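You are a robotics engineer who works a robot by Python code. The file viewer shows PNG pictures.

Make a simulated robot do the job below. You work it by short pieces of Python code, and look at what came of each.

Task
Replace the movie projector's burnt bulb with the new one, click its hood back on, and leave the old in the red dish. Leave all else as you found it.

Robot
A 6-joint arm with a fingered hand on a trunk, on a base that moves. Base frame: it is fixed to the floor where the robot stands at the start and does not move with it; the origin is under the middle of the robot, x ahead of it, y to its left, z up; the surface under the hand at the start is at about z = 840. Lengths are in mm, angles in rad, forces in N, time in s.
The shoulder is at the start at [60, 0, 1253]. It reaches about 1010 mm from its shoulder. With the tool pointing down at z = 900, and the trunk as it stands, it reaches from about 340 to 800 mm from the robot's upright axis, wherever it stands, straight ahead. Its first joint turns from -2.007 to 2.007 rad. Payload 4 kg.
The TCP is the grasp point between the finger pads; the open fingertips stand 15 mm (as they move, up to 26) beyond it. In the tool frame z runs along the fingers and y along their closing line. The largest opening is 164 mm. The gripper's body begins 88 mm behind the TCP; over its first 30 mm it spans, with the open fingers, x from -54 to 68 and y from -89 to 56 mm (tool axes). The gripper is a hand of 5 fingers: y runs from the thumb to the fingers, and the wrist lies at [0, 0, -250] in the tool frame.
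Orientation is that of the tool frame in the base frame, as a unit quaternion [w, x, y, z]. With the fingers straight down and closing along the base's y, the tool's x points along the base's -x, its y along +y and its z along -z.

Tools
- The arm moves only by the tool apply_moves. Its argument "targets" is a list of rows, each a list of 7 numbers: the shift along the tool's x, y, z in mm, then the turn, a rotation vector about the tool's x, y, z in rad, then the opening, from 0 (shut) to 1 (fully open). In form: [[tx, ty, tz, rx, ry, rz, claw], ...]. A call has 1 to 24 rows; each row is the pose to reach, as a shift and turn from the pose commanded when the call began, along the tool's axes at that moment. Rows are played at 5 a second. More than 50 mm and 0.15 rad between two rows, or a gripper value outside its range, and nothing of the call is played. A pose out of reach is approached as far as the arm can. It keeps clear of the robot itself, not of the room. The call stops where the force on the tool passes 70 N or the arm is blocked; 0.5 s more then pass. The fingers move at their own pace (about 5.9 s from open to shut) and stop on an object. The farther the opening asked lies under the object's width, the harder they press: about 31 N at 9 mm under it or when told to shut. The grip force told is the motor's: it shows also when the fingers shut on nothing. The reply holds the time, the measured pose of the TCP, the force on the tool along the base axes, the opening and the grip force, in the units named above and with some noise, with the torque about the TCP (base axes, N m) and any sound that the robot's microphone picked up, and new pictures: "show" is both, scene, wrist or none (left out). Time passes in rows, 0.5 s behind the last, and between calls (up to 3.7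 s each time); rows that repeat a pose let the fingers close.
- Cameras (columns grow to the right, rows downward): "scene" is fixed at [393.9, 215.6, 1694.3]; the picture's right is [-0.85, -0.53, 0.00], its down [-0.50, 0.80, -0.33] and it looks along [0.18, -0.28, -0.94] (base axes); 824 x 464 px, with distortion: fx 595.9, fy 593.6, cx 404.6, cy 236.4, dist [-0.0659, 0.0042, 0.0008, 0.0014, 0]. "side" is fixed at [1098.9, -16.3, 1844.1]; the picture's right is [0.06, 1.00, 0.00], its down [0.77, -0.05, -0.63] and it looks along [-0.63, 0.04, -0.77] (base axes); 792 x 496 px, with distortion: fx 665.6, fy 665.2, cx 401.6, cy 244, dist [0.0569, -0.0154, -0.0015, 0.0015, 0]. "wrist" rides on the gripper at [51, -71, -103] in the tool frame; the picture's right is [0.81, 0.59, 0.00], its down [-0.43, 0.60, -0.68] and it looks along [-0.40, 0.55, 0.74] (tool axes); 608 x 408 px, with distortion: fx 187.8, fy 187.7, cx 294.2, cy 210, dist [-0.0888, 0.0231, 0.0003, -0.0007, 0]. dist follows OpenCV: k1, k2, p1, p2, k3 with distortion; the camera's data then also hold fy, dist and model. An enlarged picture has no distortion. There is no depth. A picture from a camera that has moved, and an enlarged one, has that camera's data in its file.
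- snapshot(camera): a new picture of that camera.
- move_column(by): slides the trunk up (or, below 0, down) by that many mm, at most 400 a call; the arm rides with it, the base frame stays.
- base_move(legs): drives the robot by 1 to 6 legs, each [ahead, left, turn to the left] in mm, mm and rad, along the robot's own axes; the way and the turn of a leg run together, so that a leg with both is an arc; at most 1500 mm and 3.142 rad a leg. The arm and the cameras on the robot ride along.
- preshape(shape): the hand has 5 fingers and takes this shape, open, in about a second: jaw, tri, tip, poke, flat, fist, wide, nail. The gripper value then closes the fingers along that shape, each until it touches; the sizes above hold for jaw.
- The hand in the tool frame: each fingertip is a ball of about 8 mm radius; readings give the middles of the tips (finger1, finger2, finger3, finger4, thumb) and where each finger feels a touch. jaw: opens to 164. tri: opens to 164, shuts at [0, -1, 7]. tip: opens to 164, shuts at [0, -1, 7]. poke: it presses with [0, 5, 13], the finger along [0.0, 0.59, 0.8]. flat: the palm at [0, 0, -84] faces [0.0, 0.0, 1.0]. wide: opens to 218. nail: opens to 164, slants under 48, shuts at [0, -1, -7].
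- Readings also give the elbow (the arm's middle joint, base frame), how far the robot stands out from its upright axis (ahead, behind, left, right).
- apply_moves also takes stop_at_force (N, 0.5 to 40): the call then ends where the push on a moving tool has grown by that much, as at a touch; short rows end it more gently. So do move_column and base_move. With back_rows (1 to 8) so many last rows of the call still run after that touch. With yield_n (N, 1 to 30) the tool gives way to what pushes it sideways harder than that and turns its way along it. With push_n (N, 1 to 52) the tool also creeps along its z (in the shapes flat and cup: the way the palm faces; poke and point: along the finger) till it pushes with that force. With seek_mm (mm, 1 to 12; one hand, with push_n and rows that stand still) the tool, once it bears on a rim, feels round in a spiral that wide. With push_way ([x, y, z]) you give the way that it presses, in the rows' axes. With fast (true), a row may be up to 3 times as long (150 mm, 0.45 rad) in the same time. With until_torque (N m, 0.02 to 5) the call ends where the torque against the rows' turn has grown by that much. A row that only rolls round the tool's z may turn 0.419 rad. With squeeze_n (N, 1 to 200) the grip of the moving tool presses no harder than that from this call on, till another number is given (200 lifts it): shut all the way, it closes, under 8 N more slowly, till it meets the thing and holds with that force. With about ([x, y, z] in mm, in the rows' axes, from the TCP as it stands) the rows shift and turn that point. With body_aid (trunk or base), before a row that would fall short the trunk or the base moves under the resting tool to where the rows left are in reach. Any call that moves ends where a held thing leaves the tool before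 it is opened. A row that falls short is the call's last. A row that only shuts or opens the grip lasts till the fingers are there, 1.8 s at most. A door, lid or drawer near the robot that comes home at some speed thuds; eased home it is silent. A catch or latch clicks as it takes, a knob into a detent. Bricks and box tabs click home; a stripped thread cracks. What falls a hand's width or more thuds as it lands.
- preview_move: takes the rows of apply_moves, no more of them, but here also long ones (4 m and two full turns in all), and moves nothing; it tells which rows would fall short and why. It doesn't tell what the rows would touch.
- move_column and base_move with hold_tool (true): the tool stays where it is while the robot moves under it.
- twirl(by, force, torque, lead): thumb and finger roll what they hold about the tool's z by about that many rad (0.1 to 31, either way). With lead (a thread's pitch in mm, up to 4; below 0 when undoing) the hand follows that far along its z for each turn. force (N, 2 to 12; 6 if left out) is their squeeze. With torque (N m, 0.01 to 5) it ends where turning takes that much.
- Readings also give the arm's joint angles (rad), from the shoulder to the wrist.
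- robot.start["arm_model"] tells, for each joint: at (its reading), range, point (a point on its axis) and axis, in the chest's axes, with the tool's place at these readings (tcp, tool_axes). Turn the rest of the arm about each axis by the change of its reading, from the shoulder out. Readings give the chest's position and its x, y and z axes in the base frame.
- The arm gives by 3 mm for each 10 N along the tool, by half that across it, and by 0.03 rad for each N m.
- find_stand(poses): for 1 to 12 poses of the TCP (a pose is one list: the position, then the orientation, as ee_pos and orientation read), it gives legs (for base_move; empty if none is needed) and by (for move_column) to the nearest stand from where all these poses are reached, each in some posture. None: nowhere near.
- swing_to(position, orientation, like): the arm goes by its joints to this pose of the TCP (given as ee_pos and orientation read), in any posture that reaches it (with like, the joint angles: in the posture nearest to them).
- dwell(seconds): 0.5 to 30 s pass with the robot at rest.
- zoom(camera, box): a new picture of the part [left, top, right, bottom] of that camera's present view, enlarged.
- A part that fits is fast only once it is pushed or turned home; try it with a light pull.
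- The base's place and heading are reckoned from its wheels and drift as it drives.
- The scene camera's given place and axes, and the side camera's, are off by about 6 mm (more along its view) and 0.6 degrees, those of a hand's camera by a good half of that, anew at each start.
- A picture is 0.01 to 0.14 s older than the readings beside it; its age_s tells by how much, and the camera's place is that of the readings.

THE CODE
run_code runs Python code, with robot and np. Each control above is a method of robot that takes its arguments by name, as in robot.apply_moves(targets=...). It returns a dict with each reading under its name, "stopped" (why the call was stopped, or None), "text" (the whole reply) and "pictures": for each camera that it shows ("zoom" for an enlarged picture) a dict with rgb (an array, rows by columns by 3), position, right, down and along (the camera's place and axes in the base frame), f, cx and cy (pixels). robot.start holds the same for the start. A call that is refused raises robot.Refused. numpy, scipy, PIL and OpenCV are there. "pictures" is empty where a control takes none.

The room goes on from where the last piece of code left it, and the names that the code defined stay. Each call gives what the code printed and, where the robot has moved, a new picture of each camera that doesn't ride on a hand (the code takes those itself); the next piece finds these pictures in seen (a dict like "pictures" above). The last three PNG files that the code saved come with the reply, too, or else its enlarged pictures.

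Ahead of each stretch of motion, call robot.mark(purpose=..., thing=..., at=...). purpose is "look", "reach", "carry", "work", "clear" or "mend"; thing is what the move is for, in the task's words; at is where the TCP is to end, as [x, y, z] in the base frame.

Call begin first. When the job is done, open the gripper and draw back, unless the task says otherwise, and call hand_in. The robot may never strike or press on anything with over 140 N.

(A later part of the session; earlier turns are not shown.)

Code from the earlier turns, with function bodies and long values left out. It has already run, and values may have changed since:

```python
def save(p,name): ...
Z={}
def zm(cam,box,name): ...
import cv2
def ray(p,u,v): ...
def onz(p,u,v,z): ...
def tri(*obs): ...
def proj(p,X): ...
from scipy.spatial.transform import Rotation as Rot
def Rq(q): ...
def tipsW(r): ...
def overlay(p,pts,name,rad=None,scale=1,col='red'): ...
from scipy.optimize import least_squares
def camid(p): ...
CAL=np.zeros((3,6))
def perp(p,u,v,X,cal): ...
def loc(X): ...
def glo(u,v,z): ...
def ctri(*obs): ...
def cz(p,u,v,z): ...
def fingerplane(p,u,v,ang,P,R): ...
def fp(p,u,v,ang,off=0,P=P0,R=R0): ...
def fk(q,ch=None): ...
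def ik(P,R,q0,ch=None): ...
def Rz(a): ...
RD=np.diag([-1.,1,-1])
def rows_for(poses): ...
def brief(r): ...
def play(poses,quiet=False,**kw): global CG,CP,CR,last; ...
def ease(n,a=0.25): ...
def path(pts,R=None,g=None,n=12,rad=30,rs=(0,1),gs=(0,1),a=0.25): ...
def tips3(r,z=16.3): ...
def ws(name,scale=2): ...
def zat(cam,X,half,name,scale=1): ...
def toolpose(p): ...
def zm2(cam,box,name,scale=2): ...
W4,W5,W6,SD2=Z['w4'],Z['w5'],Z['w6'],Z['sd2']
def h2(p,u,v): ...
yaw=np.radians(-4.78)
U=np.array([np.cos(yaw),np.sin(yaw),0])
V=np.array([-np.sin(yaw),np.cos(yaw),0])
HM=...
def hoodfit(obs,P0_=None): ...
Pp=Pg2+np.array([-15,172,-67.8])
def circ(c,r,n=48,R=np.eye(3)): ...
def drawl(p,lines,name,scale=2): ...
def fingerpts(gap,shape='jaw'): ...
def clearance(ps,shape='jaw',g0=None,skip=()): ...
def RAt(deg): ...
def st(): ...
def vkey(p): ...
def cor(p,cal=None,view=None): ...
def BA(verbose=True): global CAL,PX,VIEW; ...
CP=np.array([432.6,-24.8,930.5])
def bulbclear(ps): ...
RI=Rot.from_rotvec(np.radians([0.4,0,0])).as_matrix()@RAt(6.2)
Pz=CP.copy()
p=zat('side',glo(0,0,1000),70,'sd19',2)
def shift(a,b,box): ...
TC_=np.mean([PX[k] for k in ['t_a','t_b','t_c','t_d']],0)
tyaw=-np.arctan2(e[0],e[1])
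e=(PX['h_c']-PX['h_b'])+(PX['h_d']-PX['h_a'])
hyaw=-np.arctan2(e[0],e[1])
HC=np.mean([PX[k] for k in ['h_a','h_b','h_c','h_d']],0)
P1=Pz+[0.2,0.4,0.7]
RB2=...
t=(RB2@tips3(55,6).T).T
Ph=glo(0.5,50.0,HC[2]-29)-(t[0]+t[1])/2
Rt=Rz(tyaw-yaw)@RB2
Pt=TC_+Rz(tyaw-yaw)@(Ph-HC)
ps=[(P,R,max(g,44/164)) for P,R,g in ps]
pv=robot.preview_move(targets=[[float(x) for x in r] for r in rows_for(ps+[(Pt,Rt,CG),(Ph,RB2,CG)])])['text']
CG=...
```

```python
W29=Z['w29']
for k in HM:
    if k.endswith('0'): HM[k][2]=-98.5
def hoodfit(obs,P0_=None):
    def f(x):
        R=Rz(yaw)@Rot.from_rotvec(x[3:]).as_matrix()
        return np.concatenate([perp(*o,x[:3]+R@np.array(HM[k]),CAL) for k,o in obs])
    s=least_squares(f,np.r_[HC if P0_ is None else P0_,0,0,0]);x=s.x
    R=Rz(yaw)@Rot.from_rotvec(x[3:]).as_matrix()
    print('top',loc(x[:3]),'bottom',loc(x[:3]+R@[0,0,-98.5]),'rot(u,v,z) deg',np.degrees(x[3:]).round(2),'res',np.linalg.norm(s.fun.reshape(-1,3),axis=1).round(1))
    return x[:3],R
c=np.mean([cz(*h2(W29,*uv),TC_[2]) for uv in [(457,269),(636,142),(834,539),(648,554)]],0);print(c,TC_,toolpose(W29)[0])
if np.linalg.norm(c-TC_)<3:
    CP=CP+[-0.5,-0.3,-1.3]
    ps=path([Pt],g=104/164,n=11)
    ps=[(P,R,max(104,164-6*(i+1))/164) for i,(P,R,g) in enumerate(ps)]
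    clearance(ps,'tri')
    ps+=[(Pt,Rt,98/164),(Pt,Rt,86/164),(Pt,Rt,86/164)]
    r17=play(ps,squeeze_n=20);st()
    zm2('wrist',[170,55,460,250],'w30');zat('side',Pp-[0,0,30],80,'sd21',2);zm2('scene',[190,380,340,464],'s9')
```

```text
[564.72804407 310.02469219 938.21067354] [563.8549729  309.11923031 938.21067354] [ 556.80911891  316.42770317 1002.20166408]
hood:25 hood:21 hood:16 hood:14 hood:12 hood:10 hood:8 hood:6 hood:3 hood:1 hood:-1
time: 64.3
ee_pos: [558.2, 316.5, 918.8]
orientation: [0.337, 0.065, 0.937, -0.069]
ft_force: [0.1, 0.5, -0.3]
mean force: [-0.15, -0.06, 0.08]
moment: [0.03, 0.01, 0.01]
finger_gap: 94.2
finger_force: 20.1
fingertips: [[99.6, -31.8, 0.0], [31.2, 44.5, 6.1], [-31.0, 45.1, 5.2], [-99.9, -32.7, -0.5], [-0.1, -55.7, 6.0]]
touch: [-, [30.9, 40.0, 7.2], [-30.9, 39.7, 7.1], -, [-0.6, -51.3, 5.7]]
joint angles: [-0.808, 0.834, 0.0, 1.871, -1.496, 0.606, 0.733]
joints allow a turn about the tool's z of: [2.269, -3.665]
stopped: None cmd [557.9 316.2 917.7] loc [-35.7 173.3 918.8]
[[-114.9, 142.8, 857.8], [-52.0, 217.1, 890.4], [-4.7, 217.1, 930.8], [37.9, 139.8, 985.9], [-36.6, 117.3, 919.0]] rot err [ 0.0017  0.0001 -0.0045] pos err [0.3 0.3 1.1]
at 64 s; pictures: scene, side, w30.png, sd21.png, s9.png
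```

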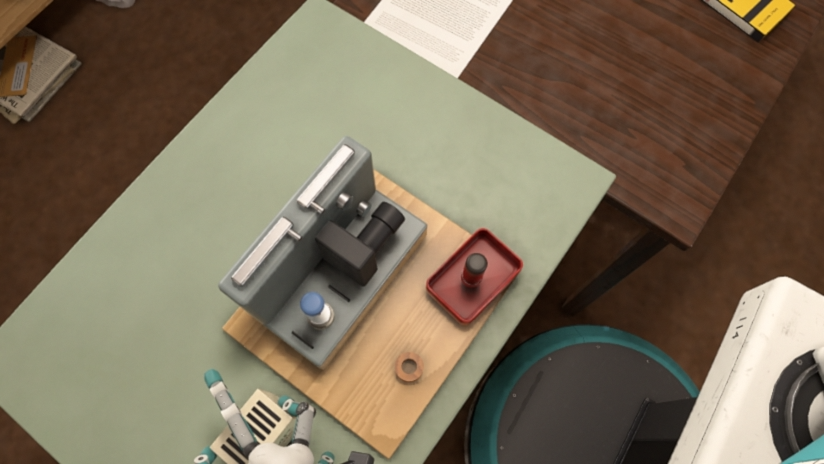

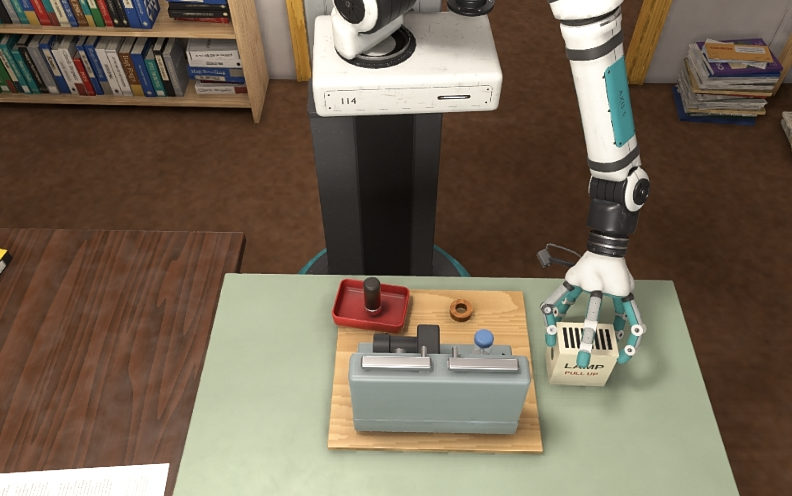

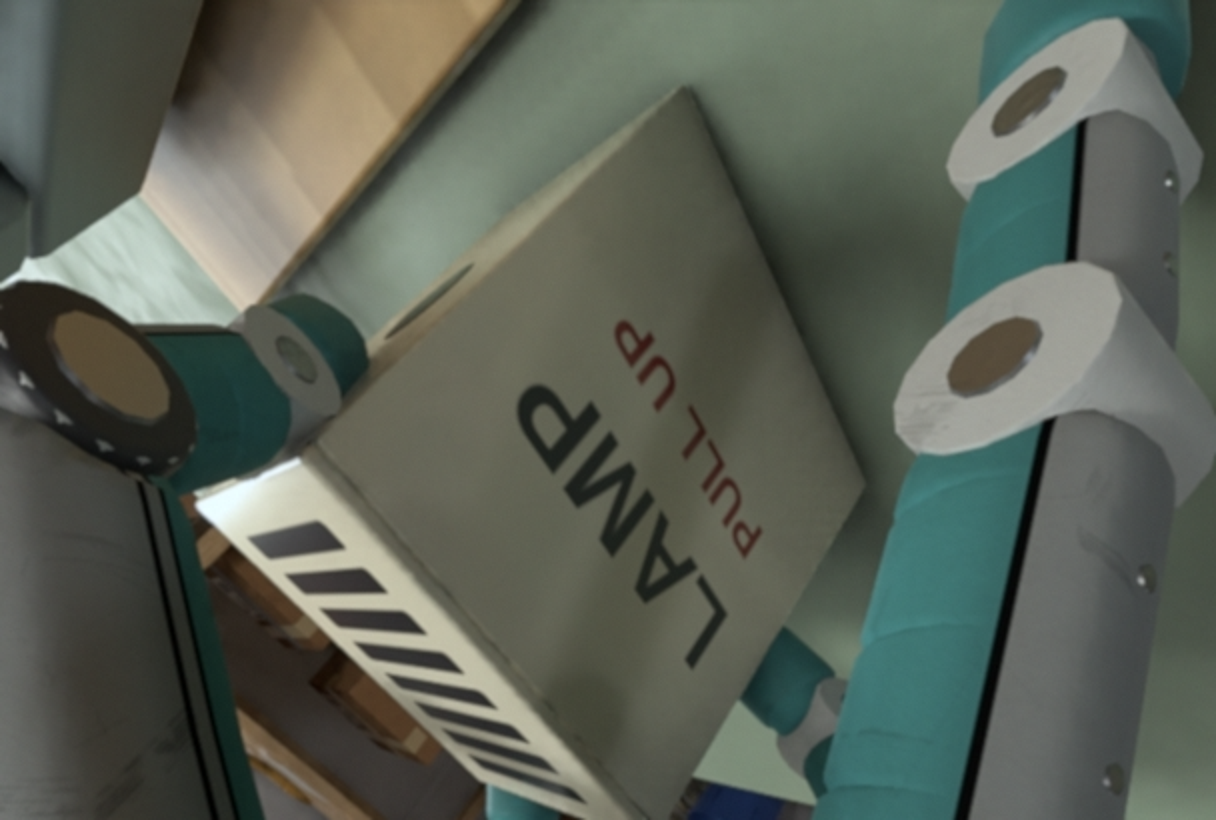

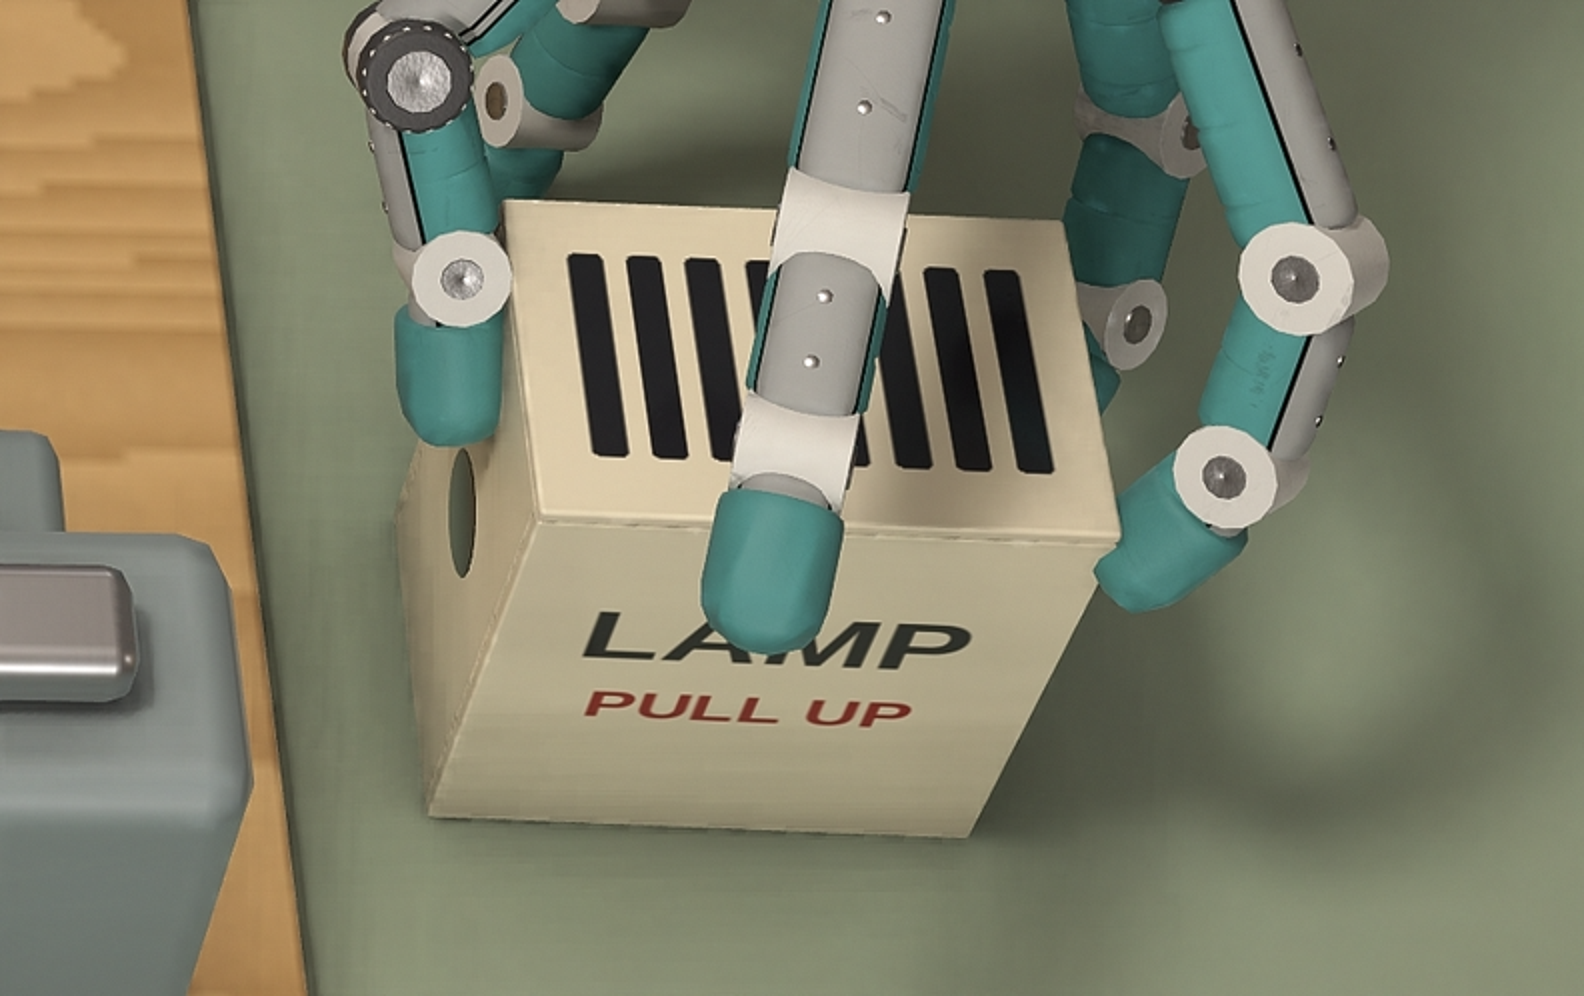

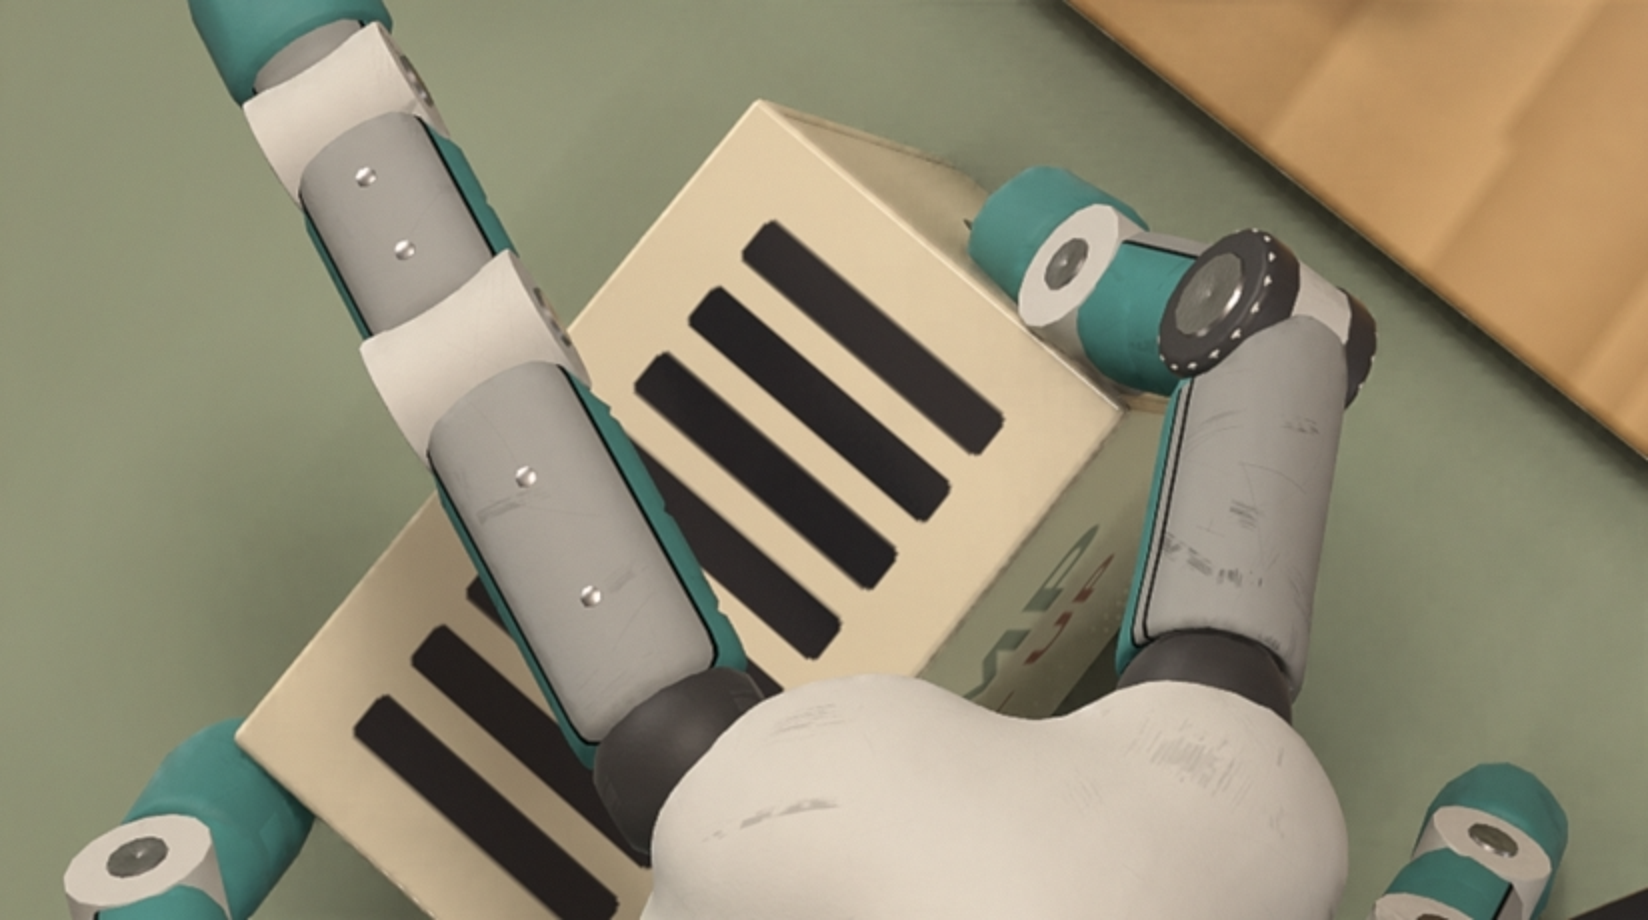

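```python
W30,SD21,S9=Z['w30'],Z['sd21'],Z['s9']
hp,hr=hoodfit([('a',h2(W30,193,500)),('b',h2(W30,310,447)),('b0',h2(W30,687,85)),('c0',h2(W30,866,487)),('b',h2(SD21,503,199)),('c',h2(SD21,1061,222)),('d',h2(SD21,1120,537)),('a',h2(SD21,538,514)),('d0',h2(SD21,967,838)),('a0',h2(SD21,427,816)),('a',h2(S9,760,98)),('d',h2(S9,233,738)),('b',h2(S9,1126,408))])
dR=Rz(hyaw)@hr.T;print(np.degrees(Rot.from_matrix(dR).as_rotvec()))
RH=dR@Rt;PH=HC+dR@(np.array([558.1,316.4,918.5])-hp);print(PH,Ph)
robot.mark(purpose='carry',thing="hood back onto the projector",at=PH.round().tolist())
ps=path([Pt+[0,0,178],PH+[0,0,118],PH+[0,0,16]],RH,n=24,rad=[75,28],rs=(.1,.6),a=.27)
for P,R,g in ps: print(loc(P+(HC-PH)-[0,0,98.5]),end=' ')
clearance(ps,'tri',g0=94/164,skip=('hood',))
r18=play(ps);st()
zm2('wrist',[170,55,460,250],'w31');zat('side',glo(0,0,1000),70,'sd22',2);zm2('wrist',[265,50,405,185],'w32')
```

```text
top [-29.7 165.7 938.8] bottom [-29.1 165.3 840.3] rot(u,v,z) deg [-0.21 -0.33 -1.41] res [1.  1.  0.3 0.3 0.4 0.3 0.4 0.3 0.3 0.4 0.3 0.9 0.4]
[0.24090254 0.31380211 1.52143559]
[573.54940389 148.73349551 981.31198852] [573.32624162 147.84145818 981.02081471]
[-29.5 165.6 844.3] [-29.5 165.6 852.4] [-29.5 165.6 863.7] [-29.5 165.6 878.4] [-29.5 165.6 896.3] [-29.5 165.6 917.1] [-29.5 165.6 938.3] [-29.3 164.3 959.5] [-28.4 159.1 979.9] [-26.4 148.1 997.8] [ -23.4  131.4 1010.3] [ -19.9  111.7 1016.8] [ -16.2   90.9 1019.1] [ -12.5   70.1 1019.5] [  -8.8   49.2 1020. ] [  -5.    28.3 1020.4] [  -1.5    8.5 1015.3] [ -0.    0.2 996.6] [  0.    0.  975.8] [  0.    0.  957.9] [  0.    0.  943.3] [  0.    0.  931.9] [  0.    0.  923.9] [  0.    0.  919.1] table:11 table:19 table:30 table:45 table:63 table:84 wall:94 wall:100 wall:100 wall:99 wall:96 wall:93 wall:91 reel:88 reel:85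 pin1:75 pin1:65 reel:50 reel:37 wall:25 wall:19 wall:19 reel:15 reel:10
time: 69.7
ee_pos: [571.4, 150.9, 1000.1]
orientation: [0.336, 0.05, 0.938, -0.062]
ft_force: [0.5, -0.4, -1.1]
moment: [0.0, 0.01, -0.02]
finger_gap: 94.6
finger_force: 19.9
fingertips: [[94.8, -30.3, 2.8], [31.8, 43.1, 5.4], [-31.5, 43.5, 7.2], [-89.2, -29.3, 5.0], [0.0, -57.3, 6.7]]
touch: [-, [32.1, 37.6, 6.6], [-32.0, 38.2, 6.9], -, [0.1, -53.3, 6.1]]
joint angles: [-0.483, 0.492, 0.0, 2.234, -1.876, 0.459, 0.801]
joints allow a turn about the tool's z of: [2.094, -3.84]
stopped: None cmd [573.5 148.7 997.3] loc [  -8.7    9.4 1000.1]
[[-81.6, -22.2, 940.1], [-27.5, 51.3, 972.1], [22.4, 52.3, 1011.1], [61.6, -19.2, 1055.5], [-7.5, -48.3, 999.7]] rot err [ 0.0008 -0.0017  0.0018] pos err [-2.1  2.2  2.8]
at 70 s; pictures: scene, side, w31.png, sd22.png, w32.png
```

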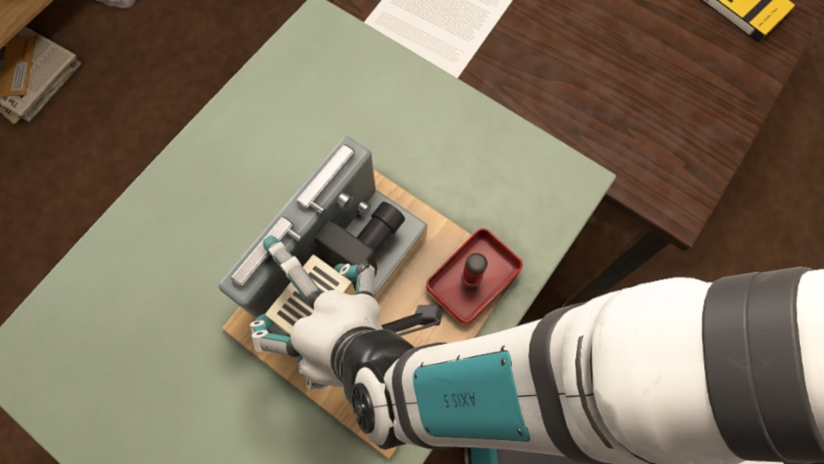

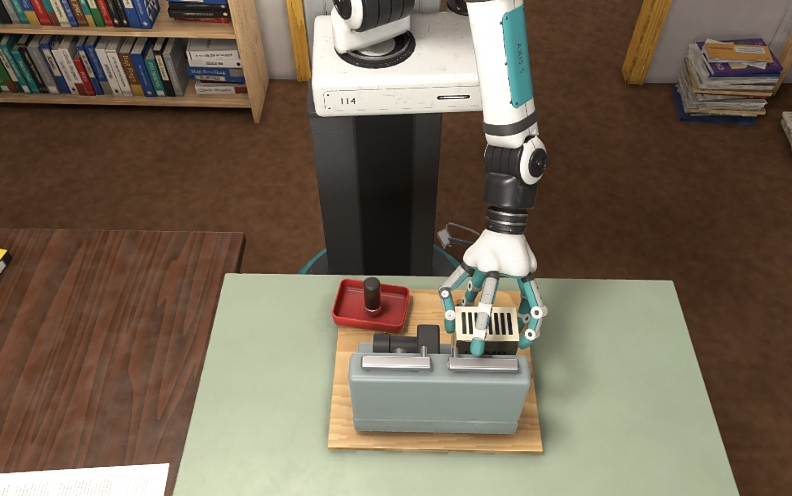

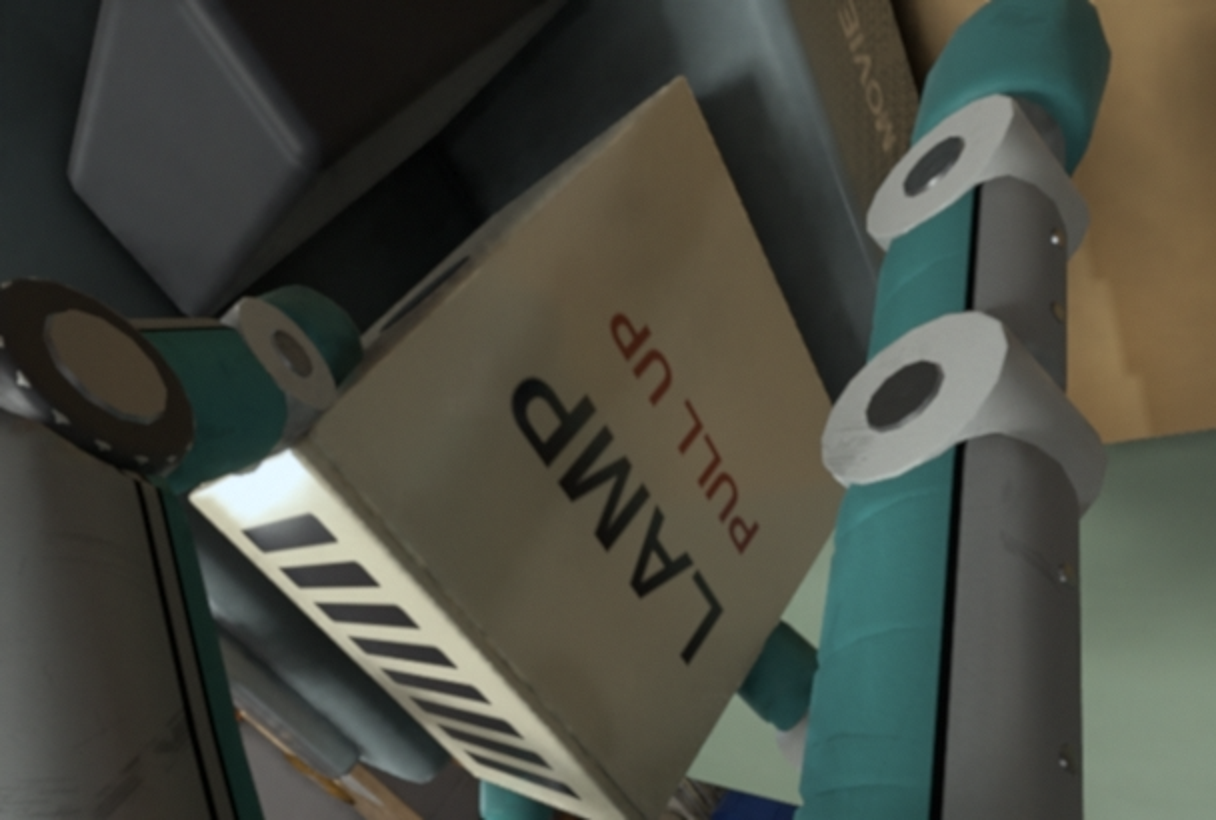

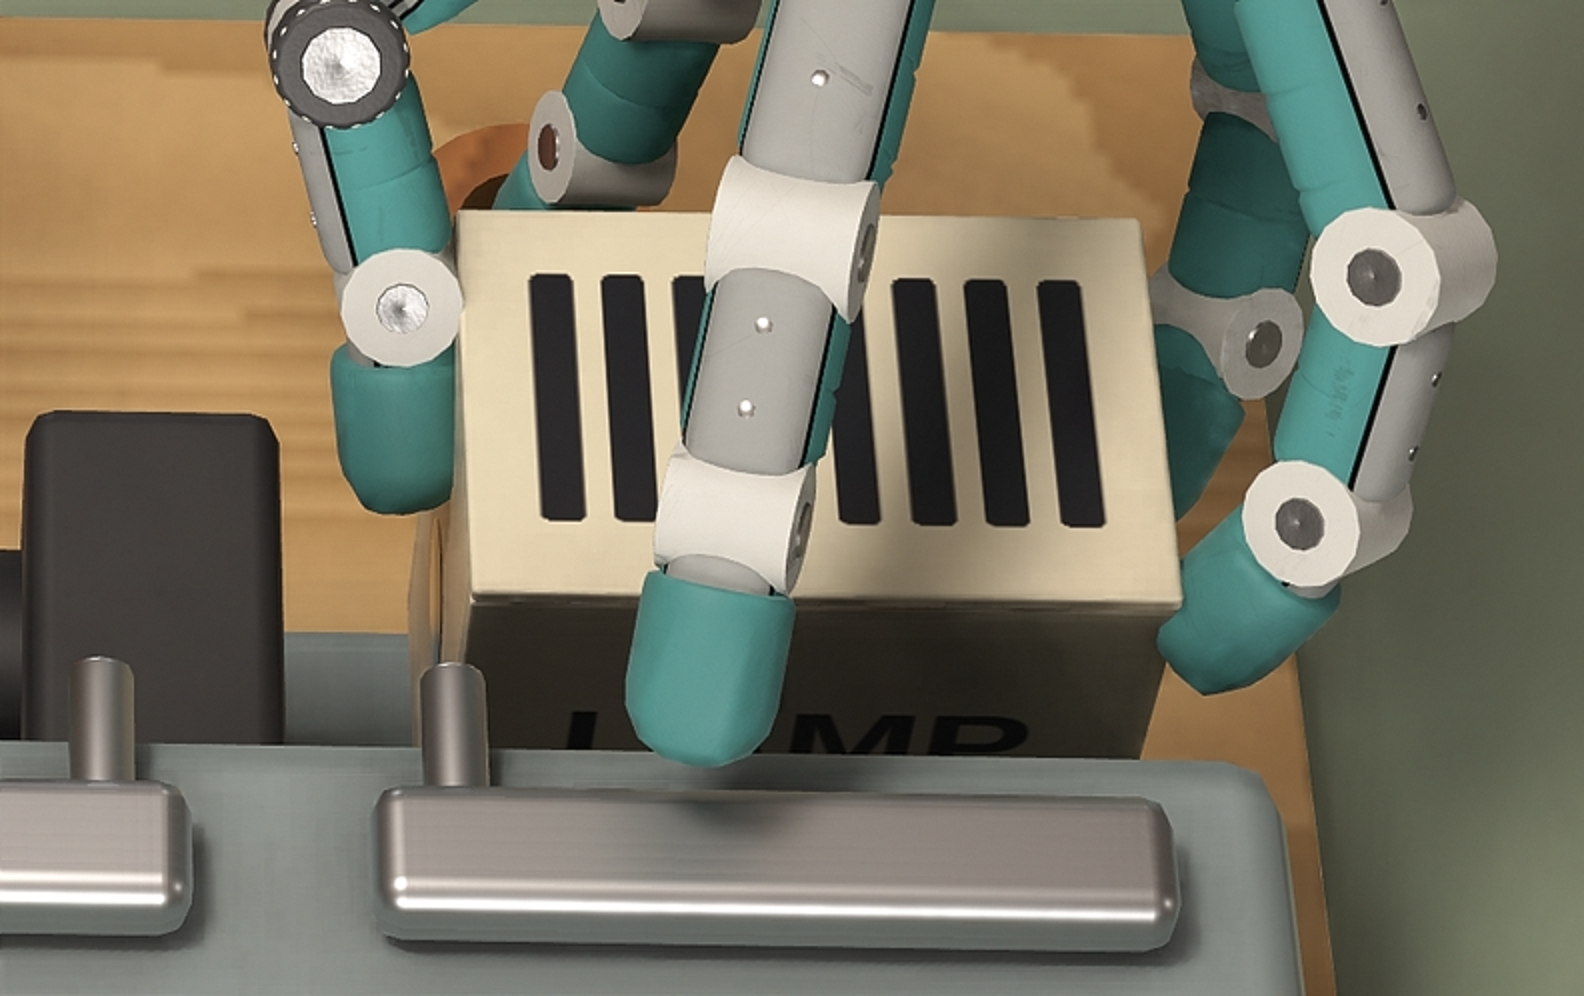

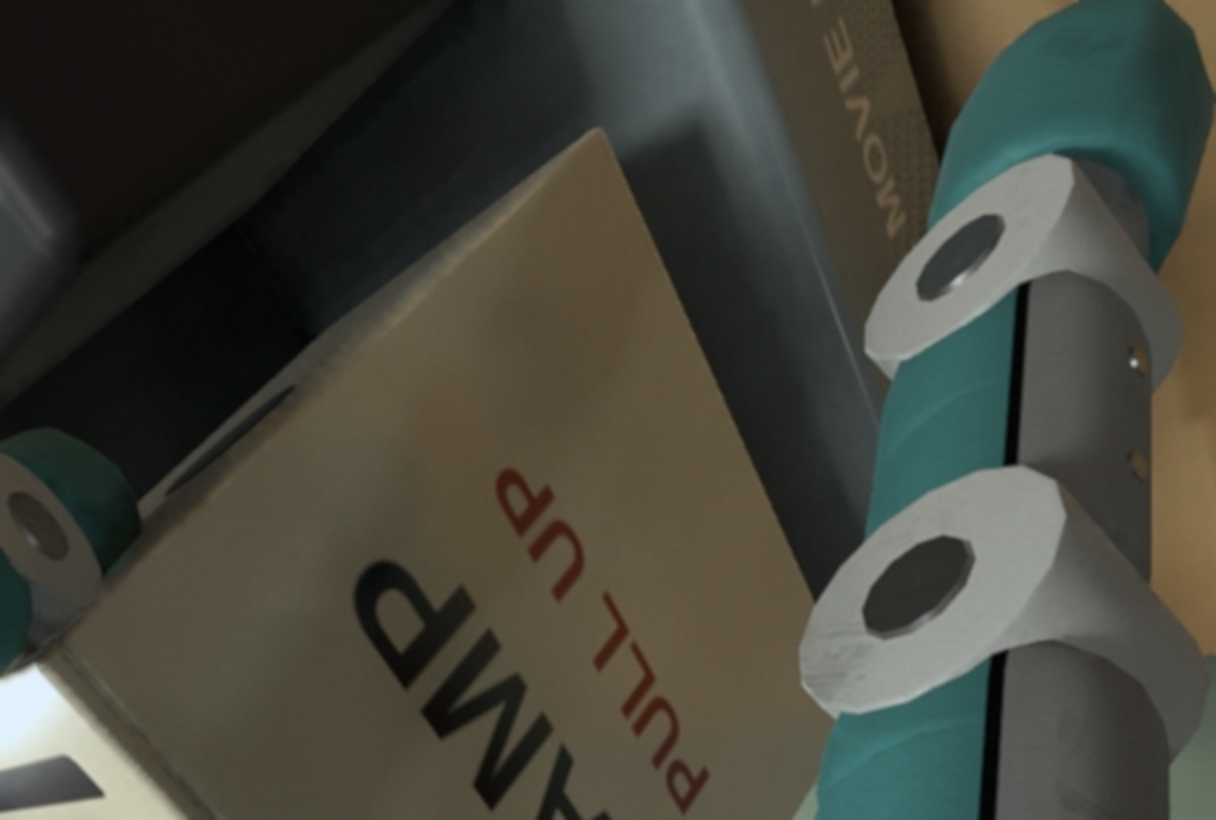

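```python
W31,SD22,W32=Z['w31'],Z['sd22'],Z['w32']
S10=zm2('scene',[240,250,400,340],'s10')
obs=[('a',h2(W31,186,494)),('b',h2(W31,303,439)),('b0',h2(W32,600,124)),('b',h2(SD22,457,208)),('c',h2(SD22,1140,218)),('d',h2(SD22,1183,600)),('a',h2(SD22,471,590))]
hp,hr=hoodfit(obs)
def hoodlines(P,R):
    c={k:P+R@np.array(v) for k,v in HM.items()}
    return [np.array([c[k] for k in ['a','b','c','d','a']]),np.array([c[k] for k in ['b','b0','c0','c']])]
drawl(S10,hoodlines(hp,hr)[:1],'o1.png')
# reference: the seated hood, fitted the same way
hoodfit([('a',h2(W4,299,447)),('b',h2(W4,542,295)),('b0',h2(W4,738,65)),('b',h2(Z['sd3'],445,294)),('c',h2(Z['sd3'],1121,305)),('d',h2(Z['sd3'],1163,683))])
print(loc(cz(*h2(W31,190,320),985)),loc(cz(*h2(W5,280,757),985)))
```

```text
top [  -3.1    0.8 1018.8] bottom [ -2.3   1.  920.3] rot(u,v,z) deg [ 0.12 -0.44 -0.04] res [0.2 0.4 0.2 0.4 0.4 0.5 0.5]
top [  -0.3    0.1 1001.6] bottom [  1.3  -0.  903.2] rot(u,v,z) deg [-0.09 -0.92  0.05] res [0.2 0.4 0.1 0.1 0.3 0.5]
[ 51.  -66.6 985. ] [ 50.  -65.8 985. ]
at 70 s; pictures: s10.png, o1.png
```

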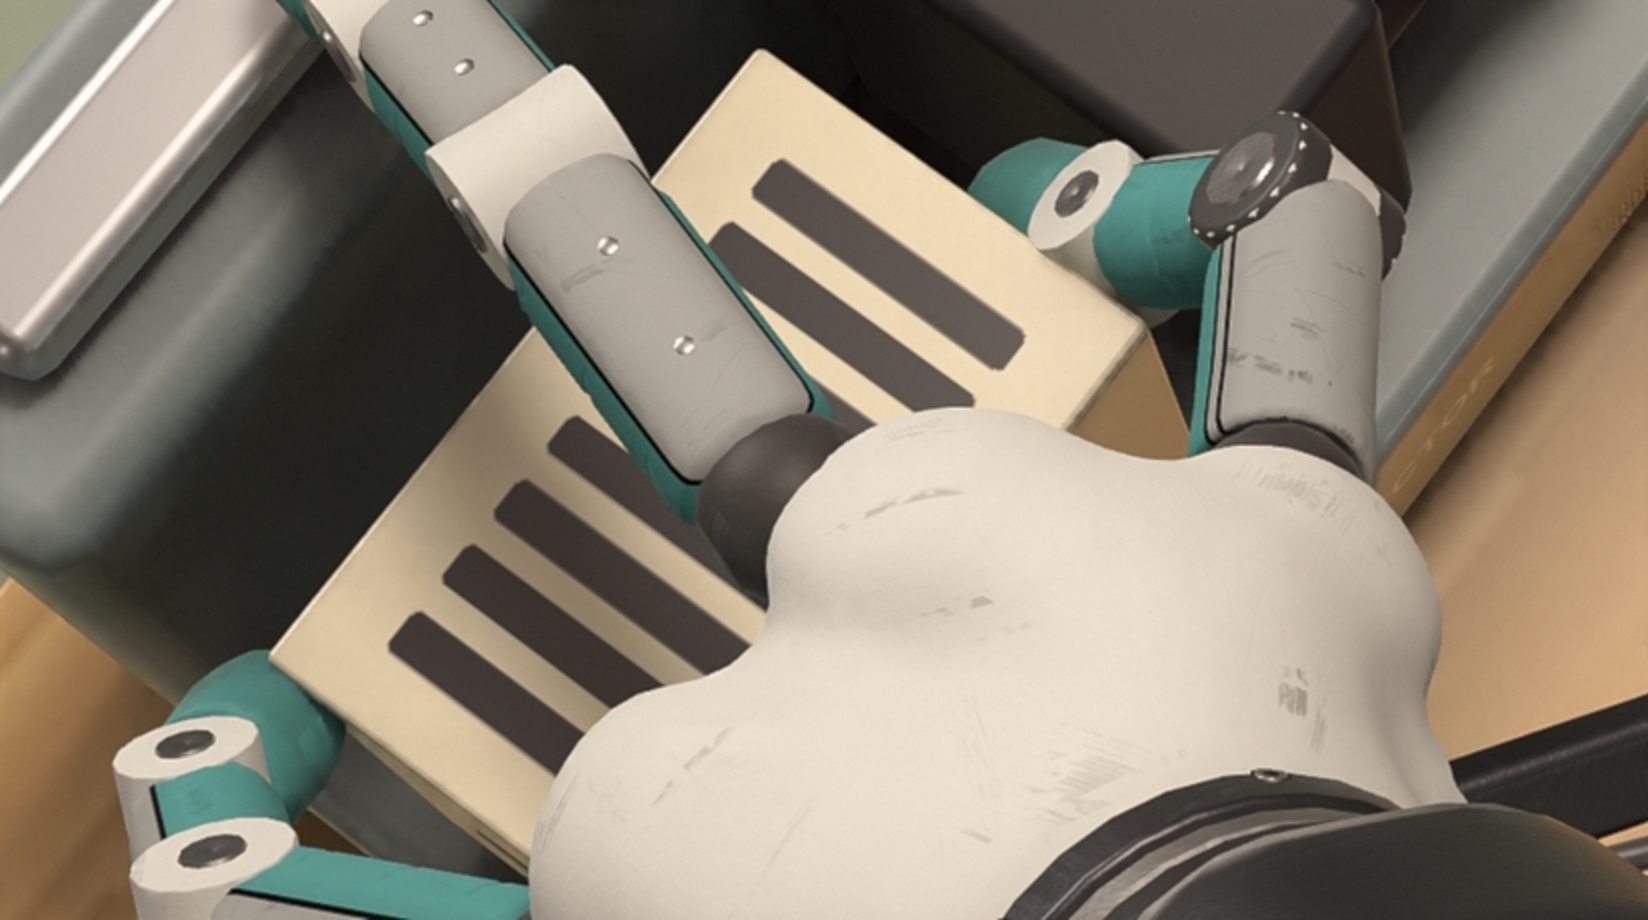

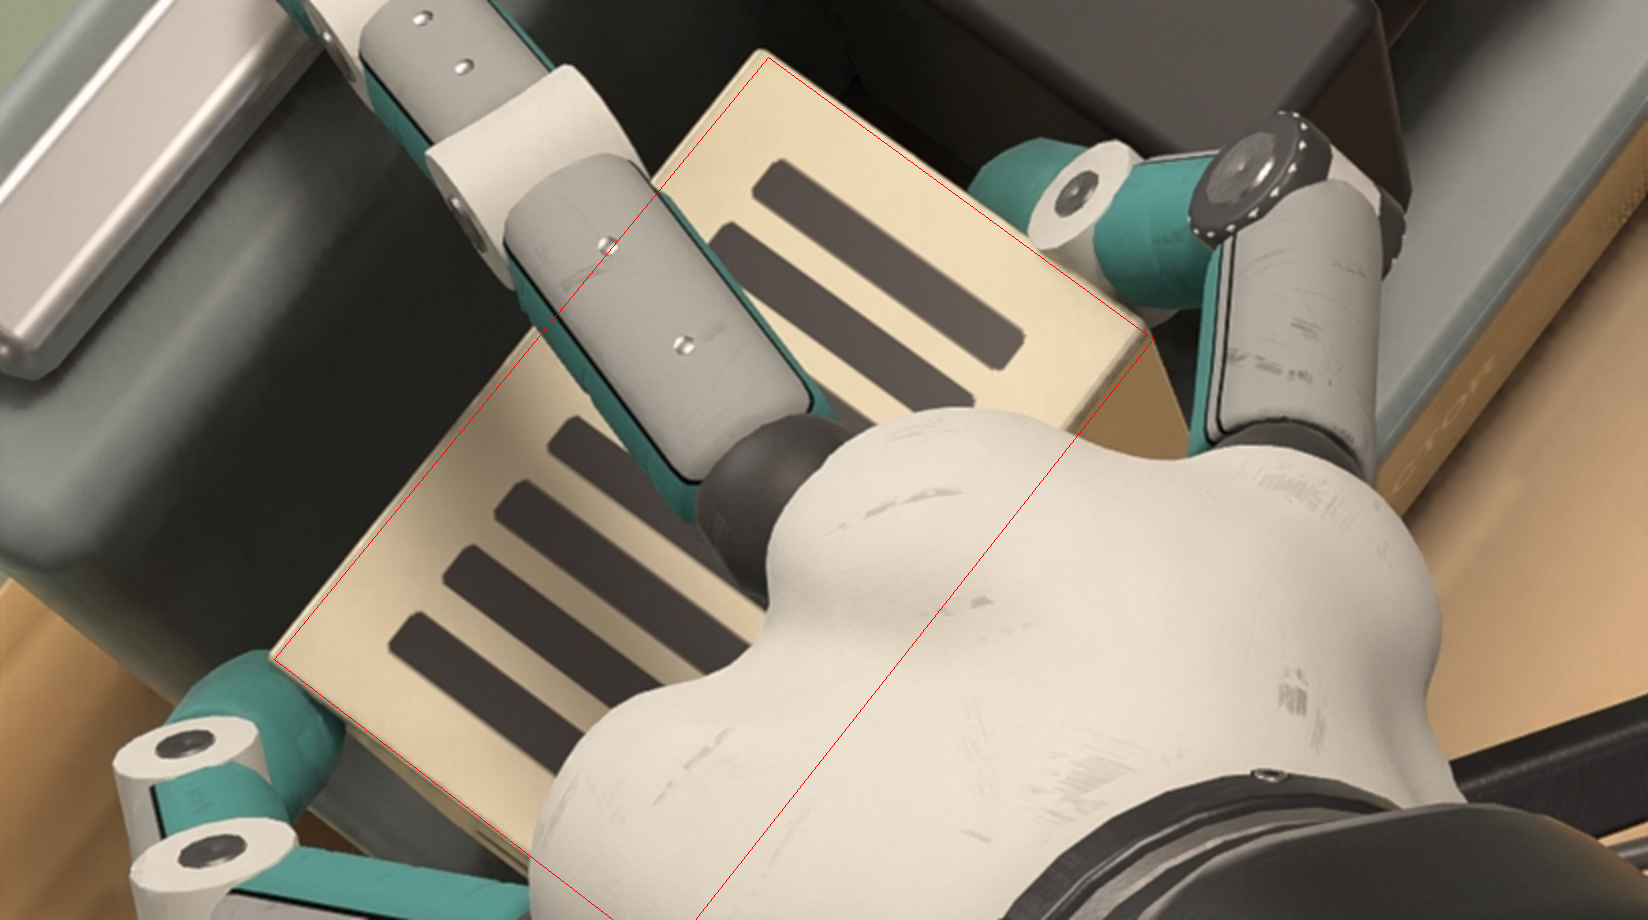

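```python
PH2=PH+U*1.9-V*0.5-[0,0,1.2]
robot.mark(purpose='work',thing="click the hood on",at=PH2.round().tolist())
r19=play([(PH2+[0,0,h_],RH,CG) for h_ in (15,12.5,10,8,6,4,2.5,1,-0.5,-2,-3.5,-5,-6.5,-8,-9.5)],stop_at_force=10);st()
zm2('wrist',[170,55,460,250],'w33');zat('side',glo(0,0,1000),70,'sd23',2);zm2('scene',[240,250,400,340],'s11')
```

```text
time: 72.7
ee_pos: [574.7, 149.2, 981.5]
orientation: [0.34, 0.05, 0.937, -0.064]
ft_force: [-1.3, 2.1, 3.0]
moment: [-0.08, -0.28, -0.01]
finger_gap: 94.5
finger_force: 20.3
fingertips: [[94.8, -30.3, 2.8], [32.5, 42.3, 6.1], [-31.9, 42.4, 6.1], [-95.1, -30.7, 2.1], [0.3, -58.1, 5.9]]
touch: [-, [33.3, 37.9, 7.1], [-32.2, 37.9, 5.7], [-90.1, -30.8, 7.5], [0.0, -52.8, 7.0]]
joint angles: [-0.482, 0.545, 0.0, 2.22, -1.963, 0.482, 0.894]
joints allow a turn about the tool's z of: [2.094, -3.84]
stopped in row 13: the force on the tool changed by as much as was asked; the commanded pose now lies on the row's line, as far along as the tool got
stopped: stopped in row 13: the force on the tool changed by as much as was asked; the commanded pose now lies on the row's line, as far along as the tool got cmd [574.7 149.2 981.5] loc [ -5.3   7.9 981.5]
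[[-77.7, -23.8, 921.0], [-24.0, 49.0, 952.3], [25.3, 49.9, 993.7], [67.2, -21.5, 1043.7], [-4.9, -50.5, 981.8]] rot err [0. 0. 0.] pos err [0. 0. 0.]
at 73 s; pictures: scene, side, w33.png, sd23.png, s11.png
```

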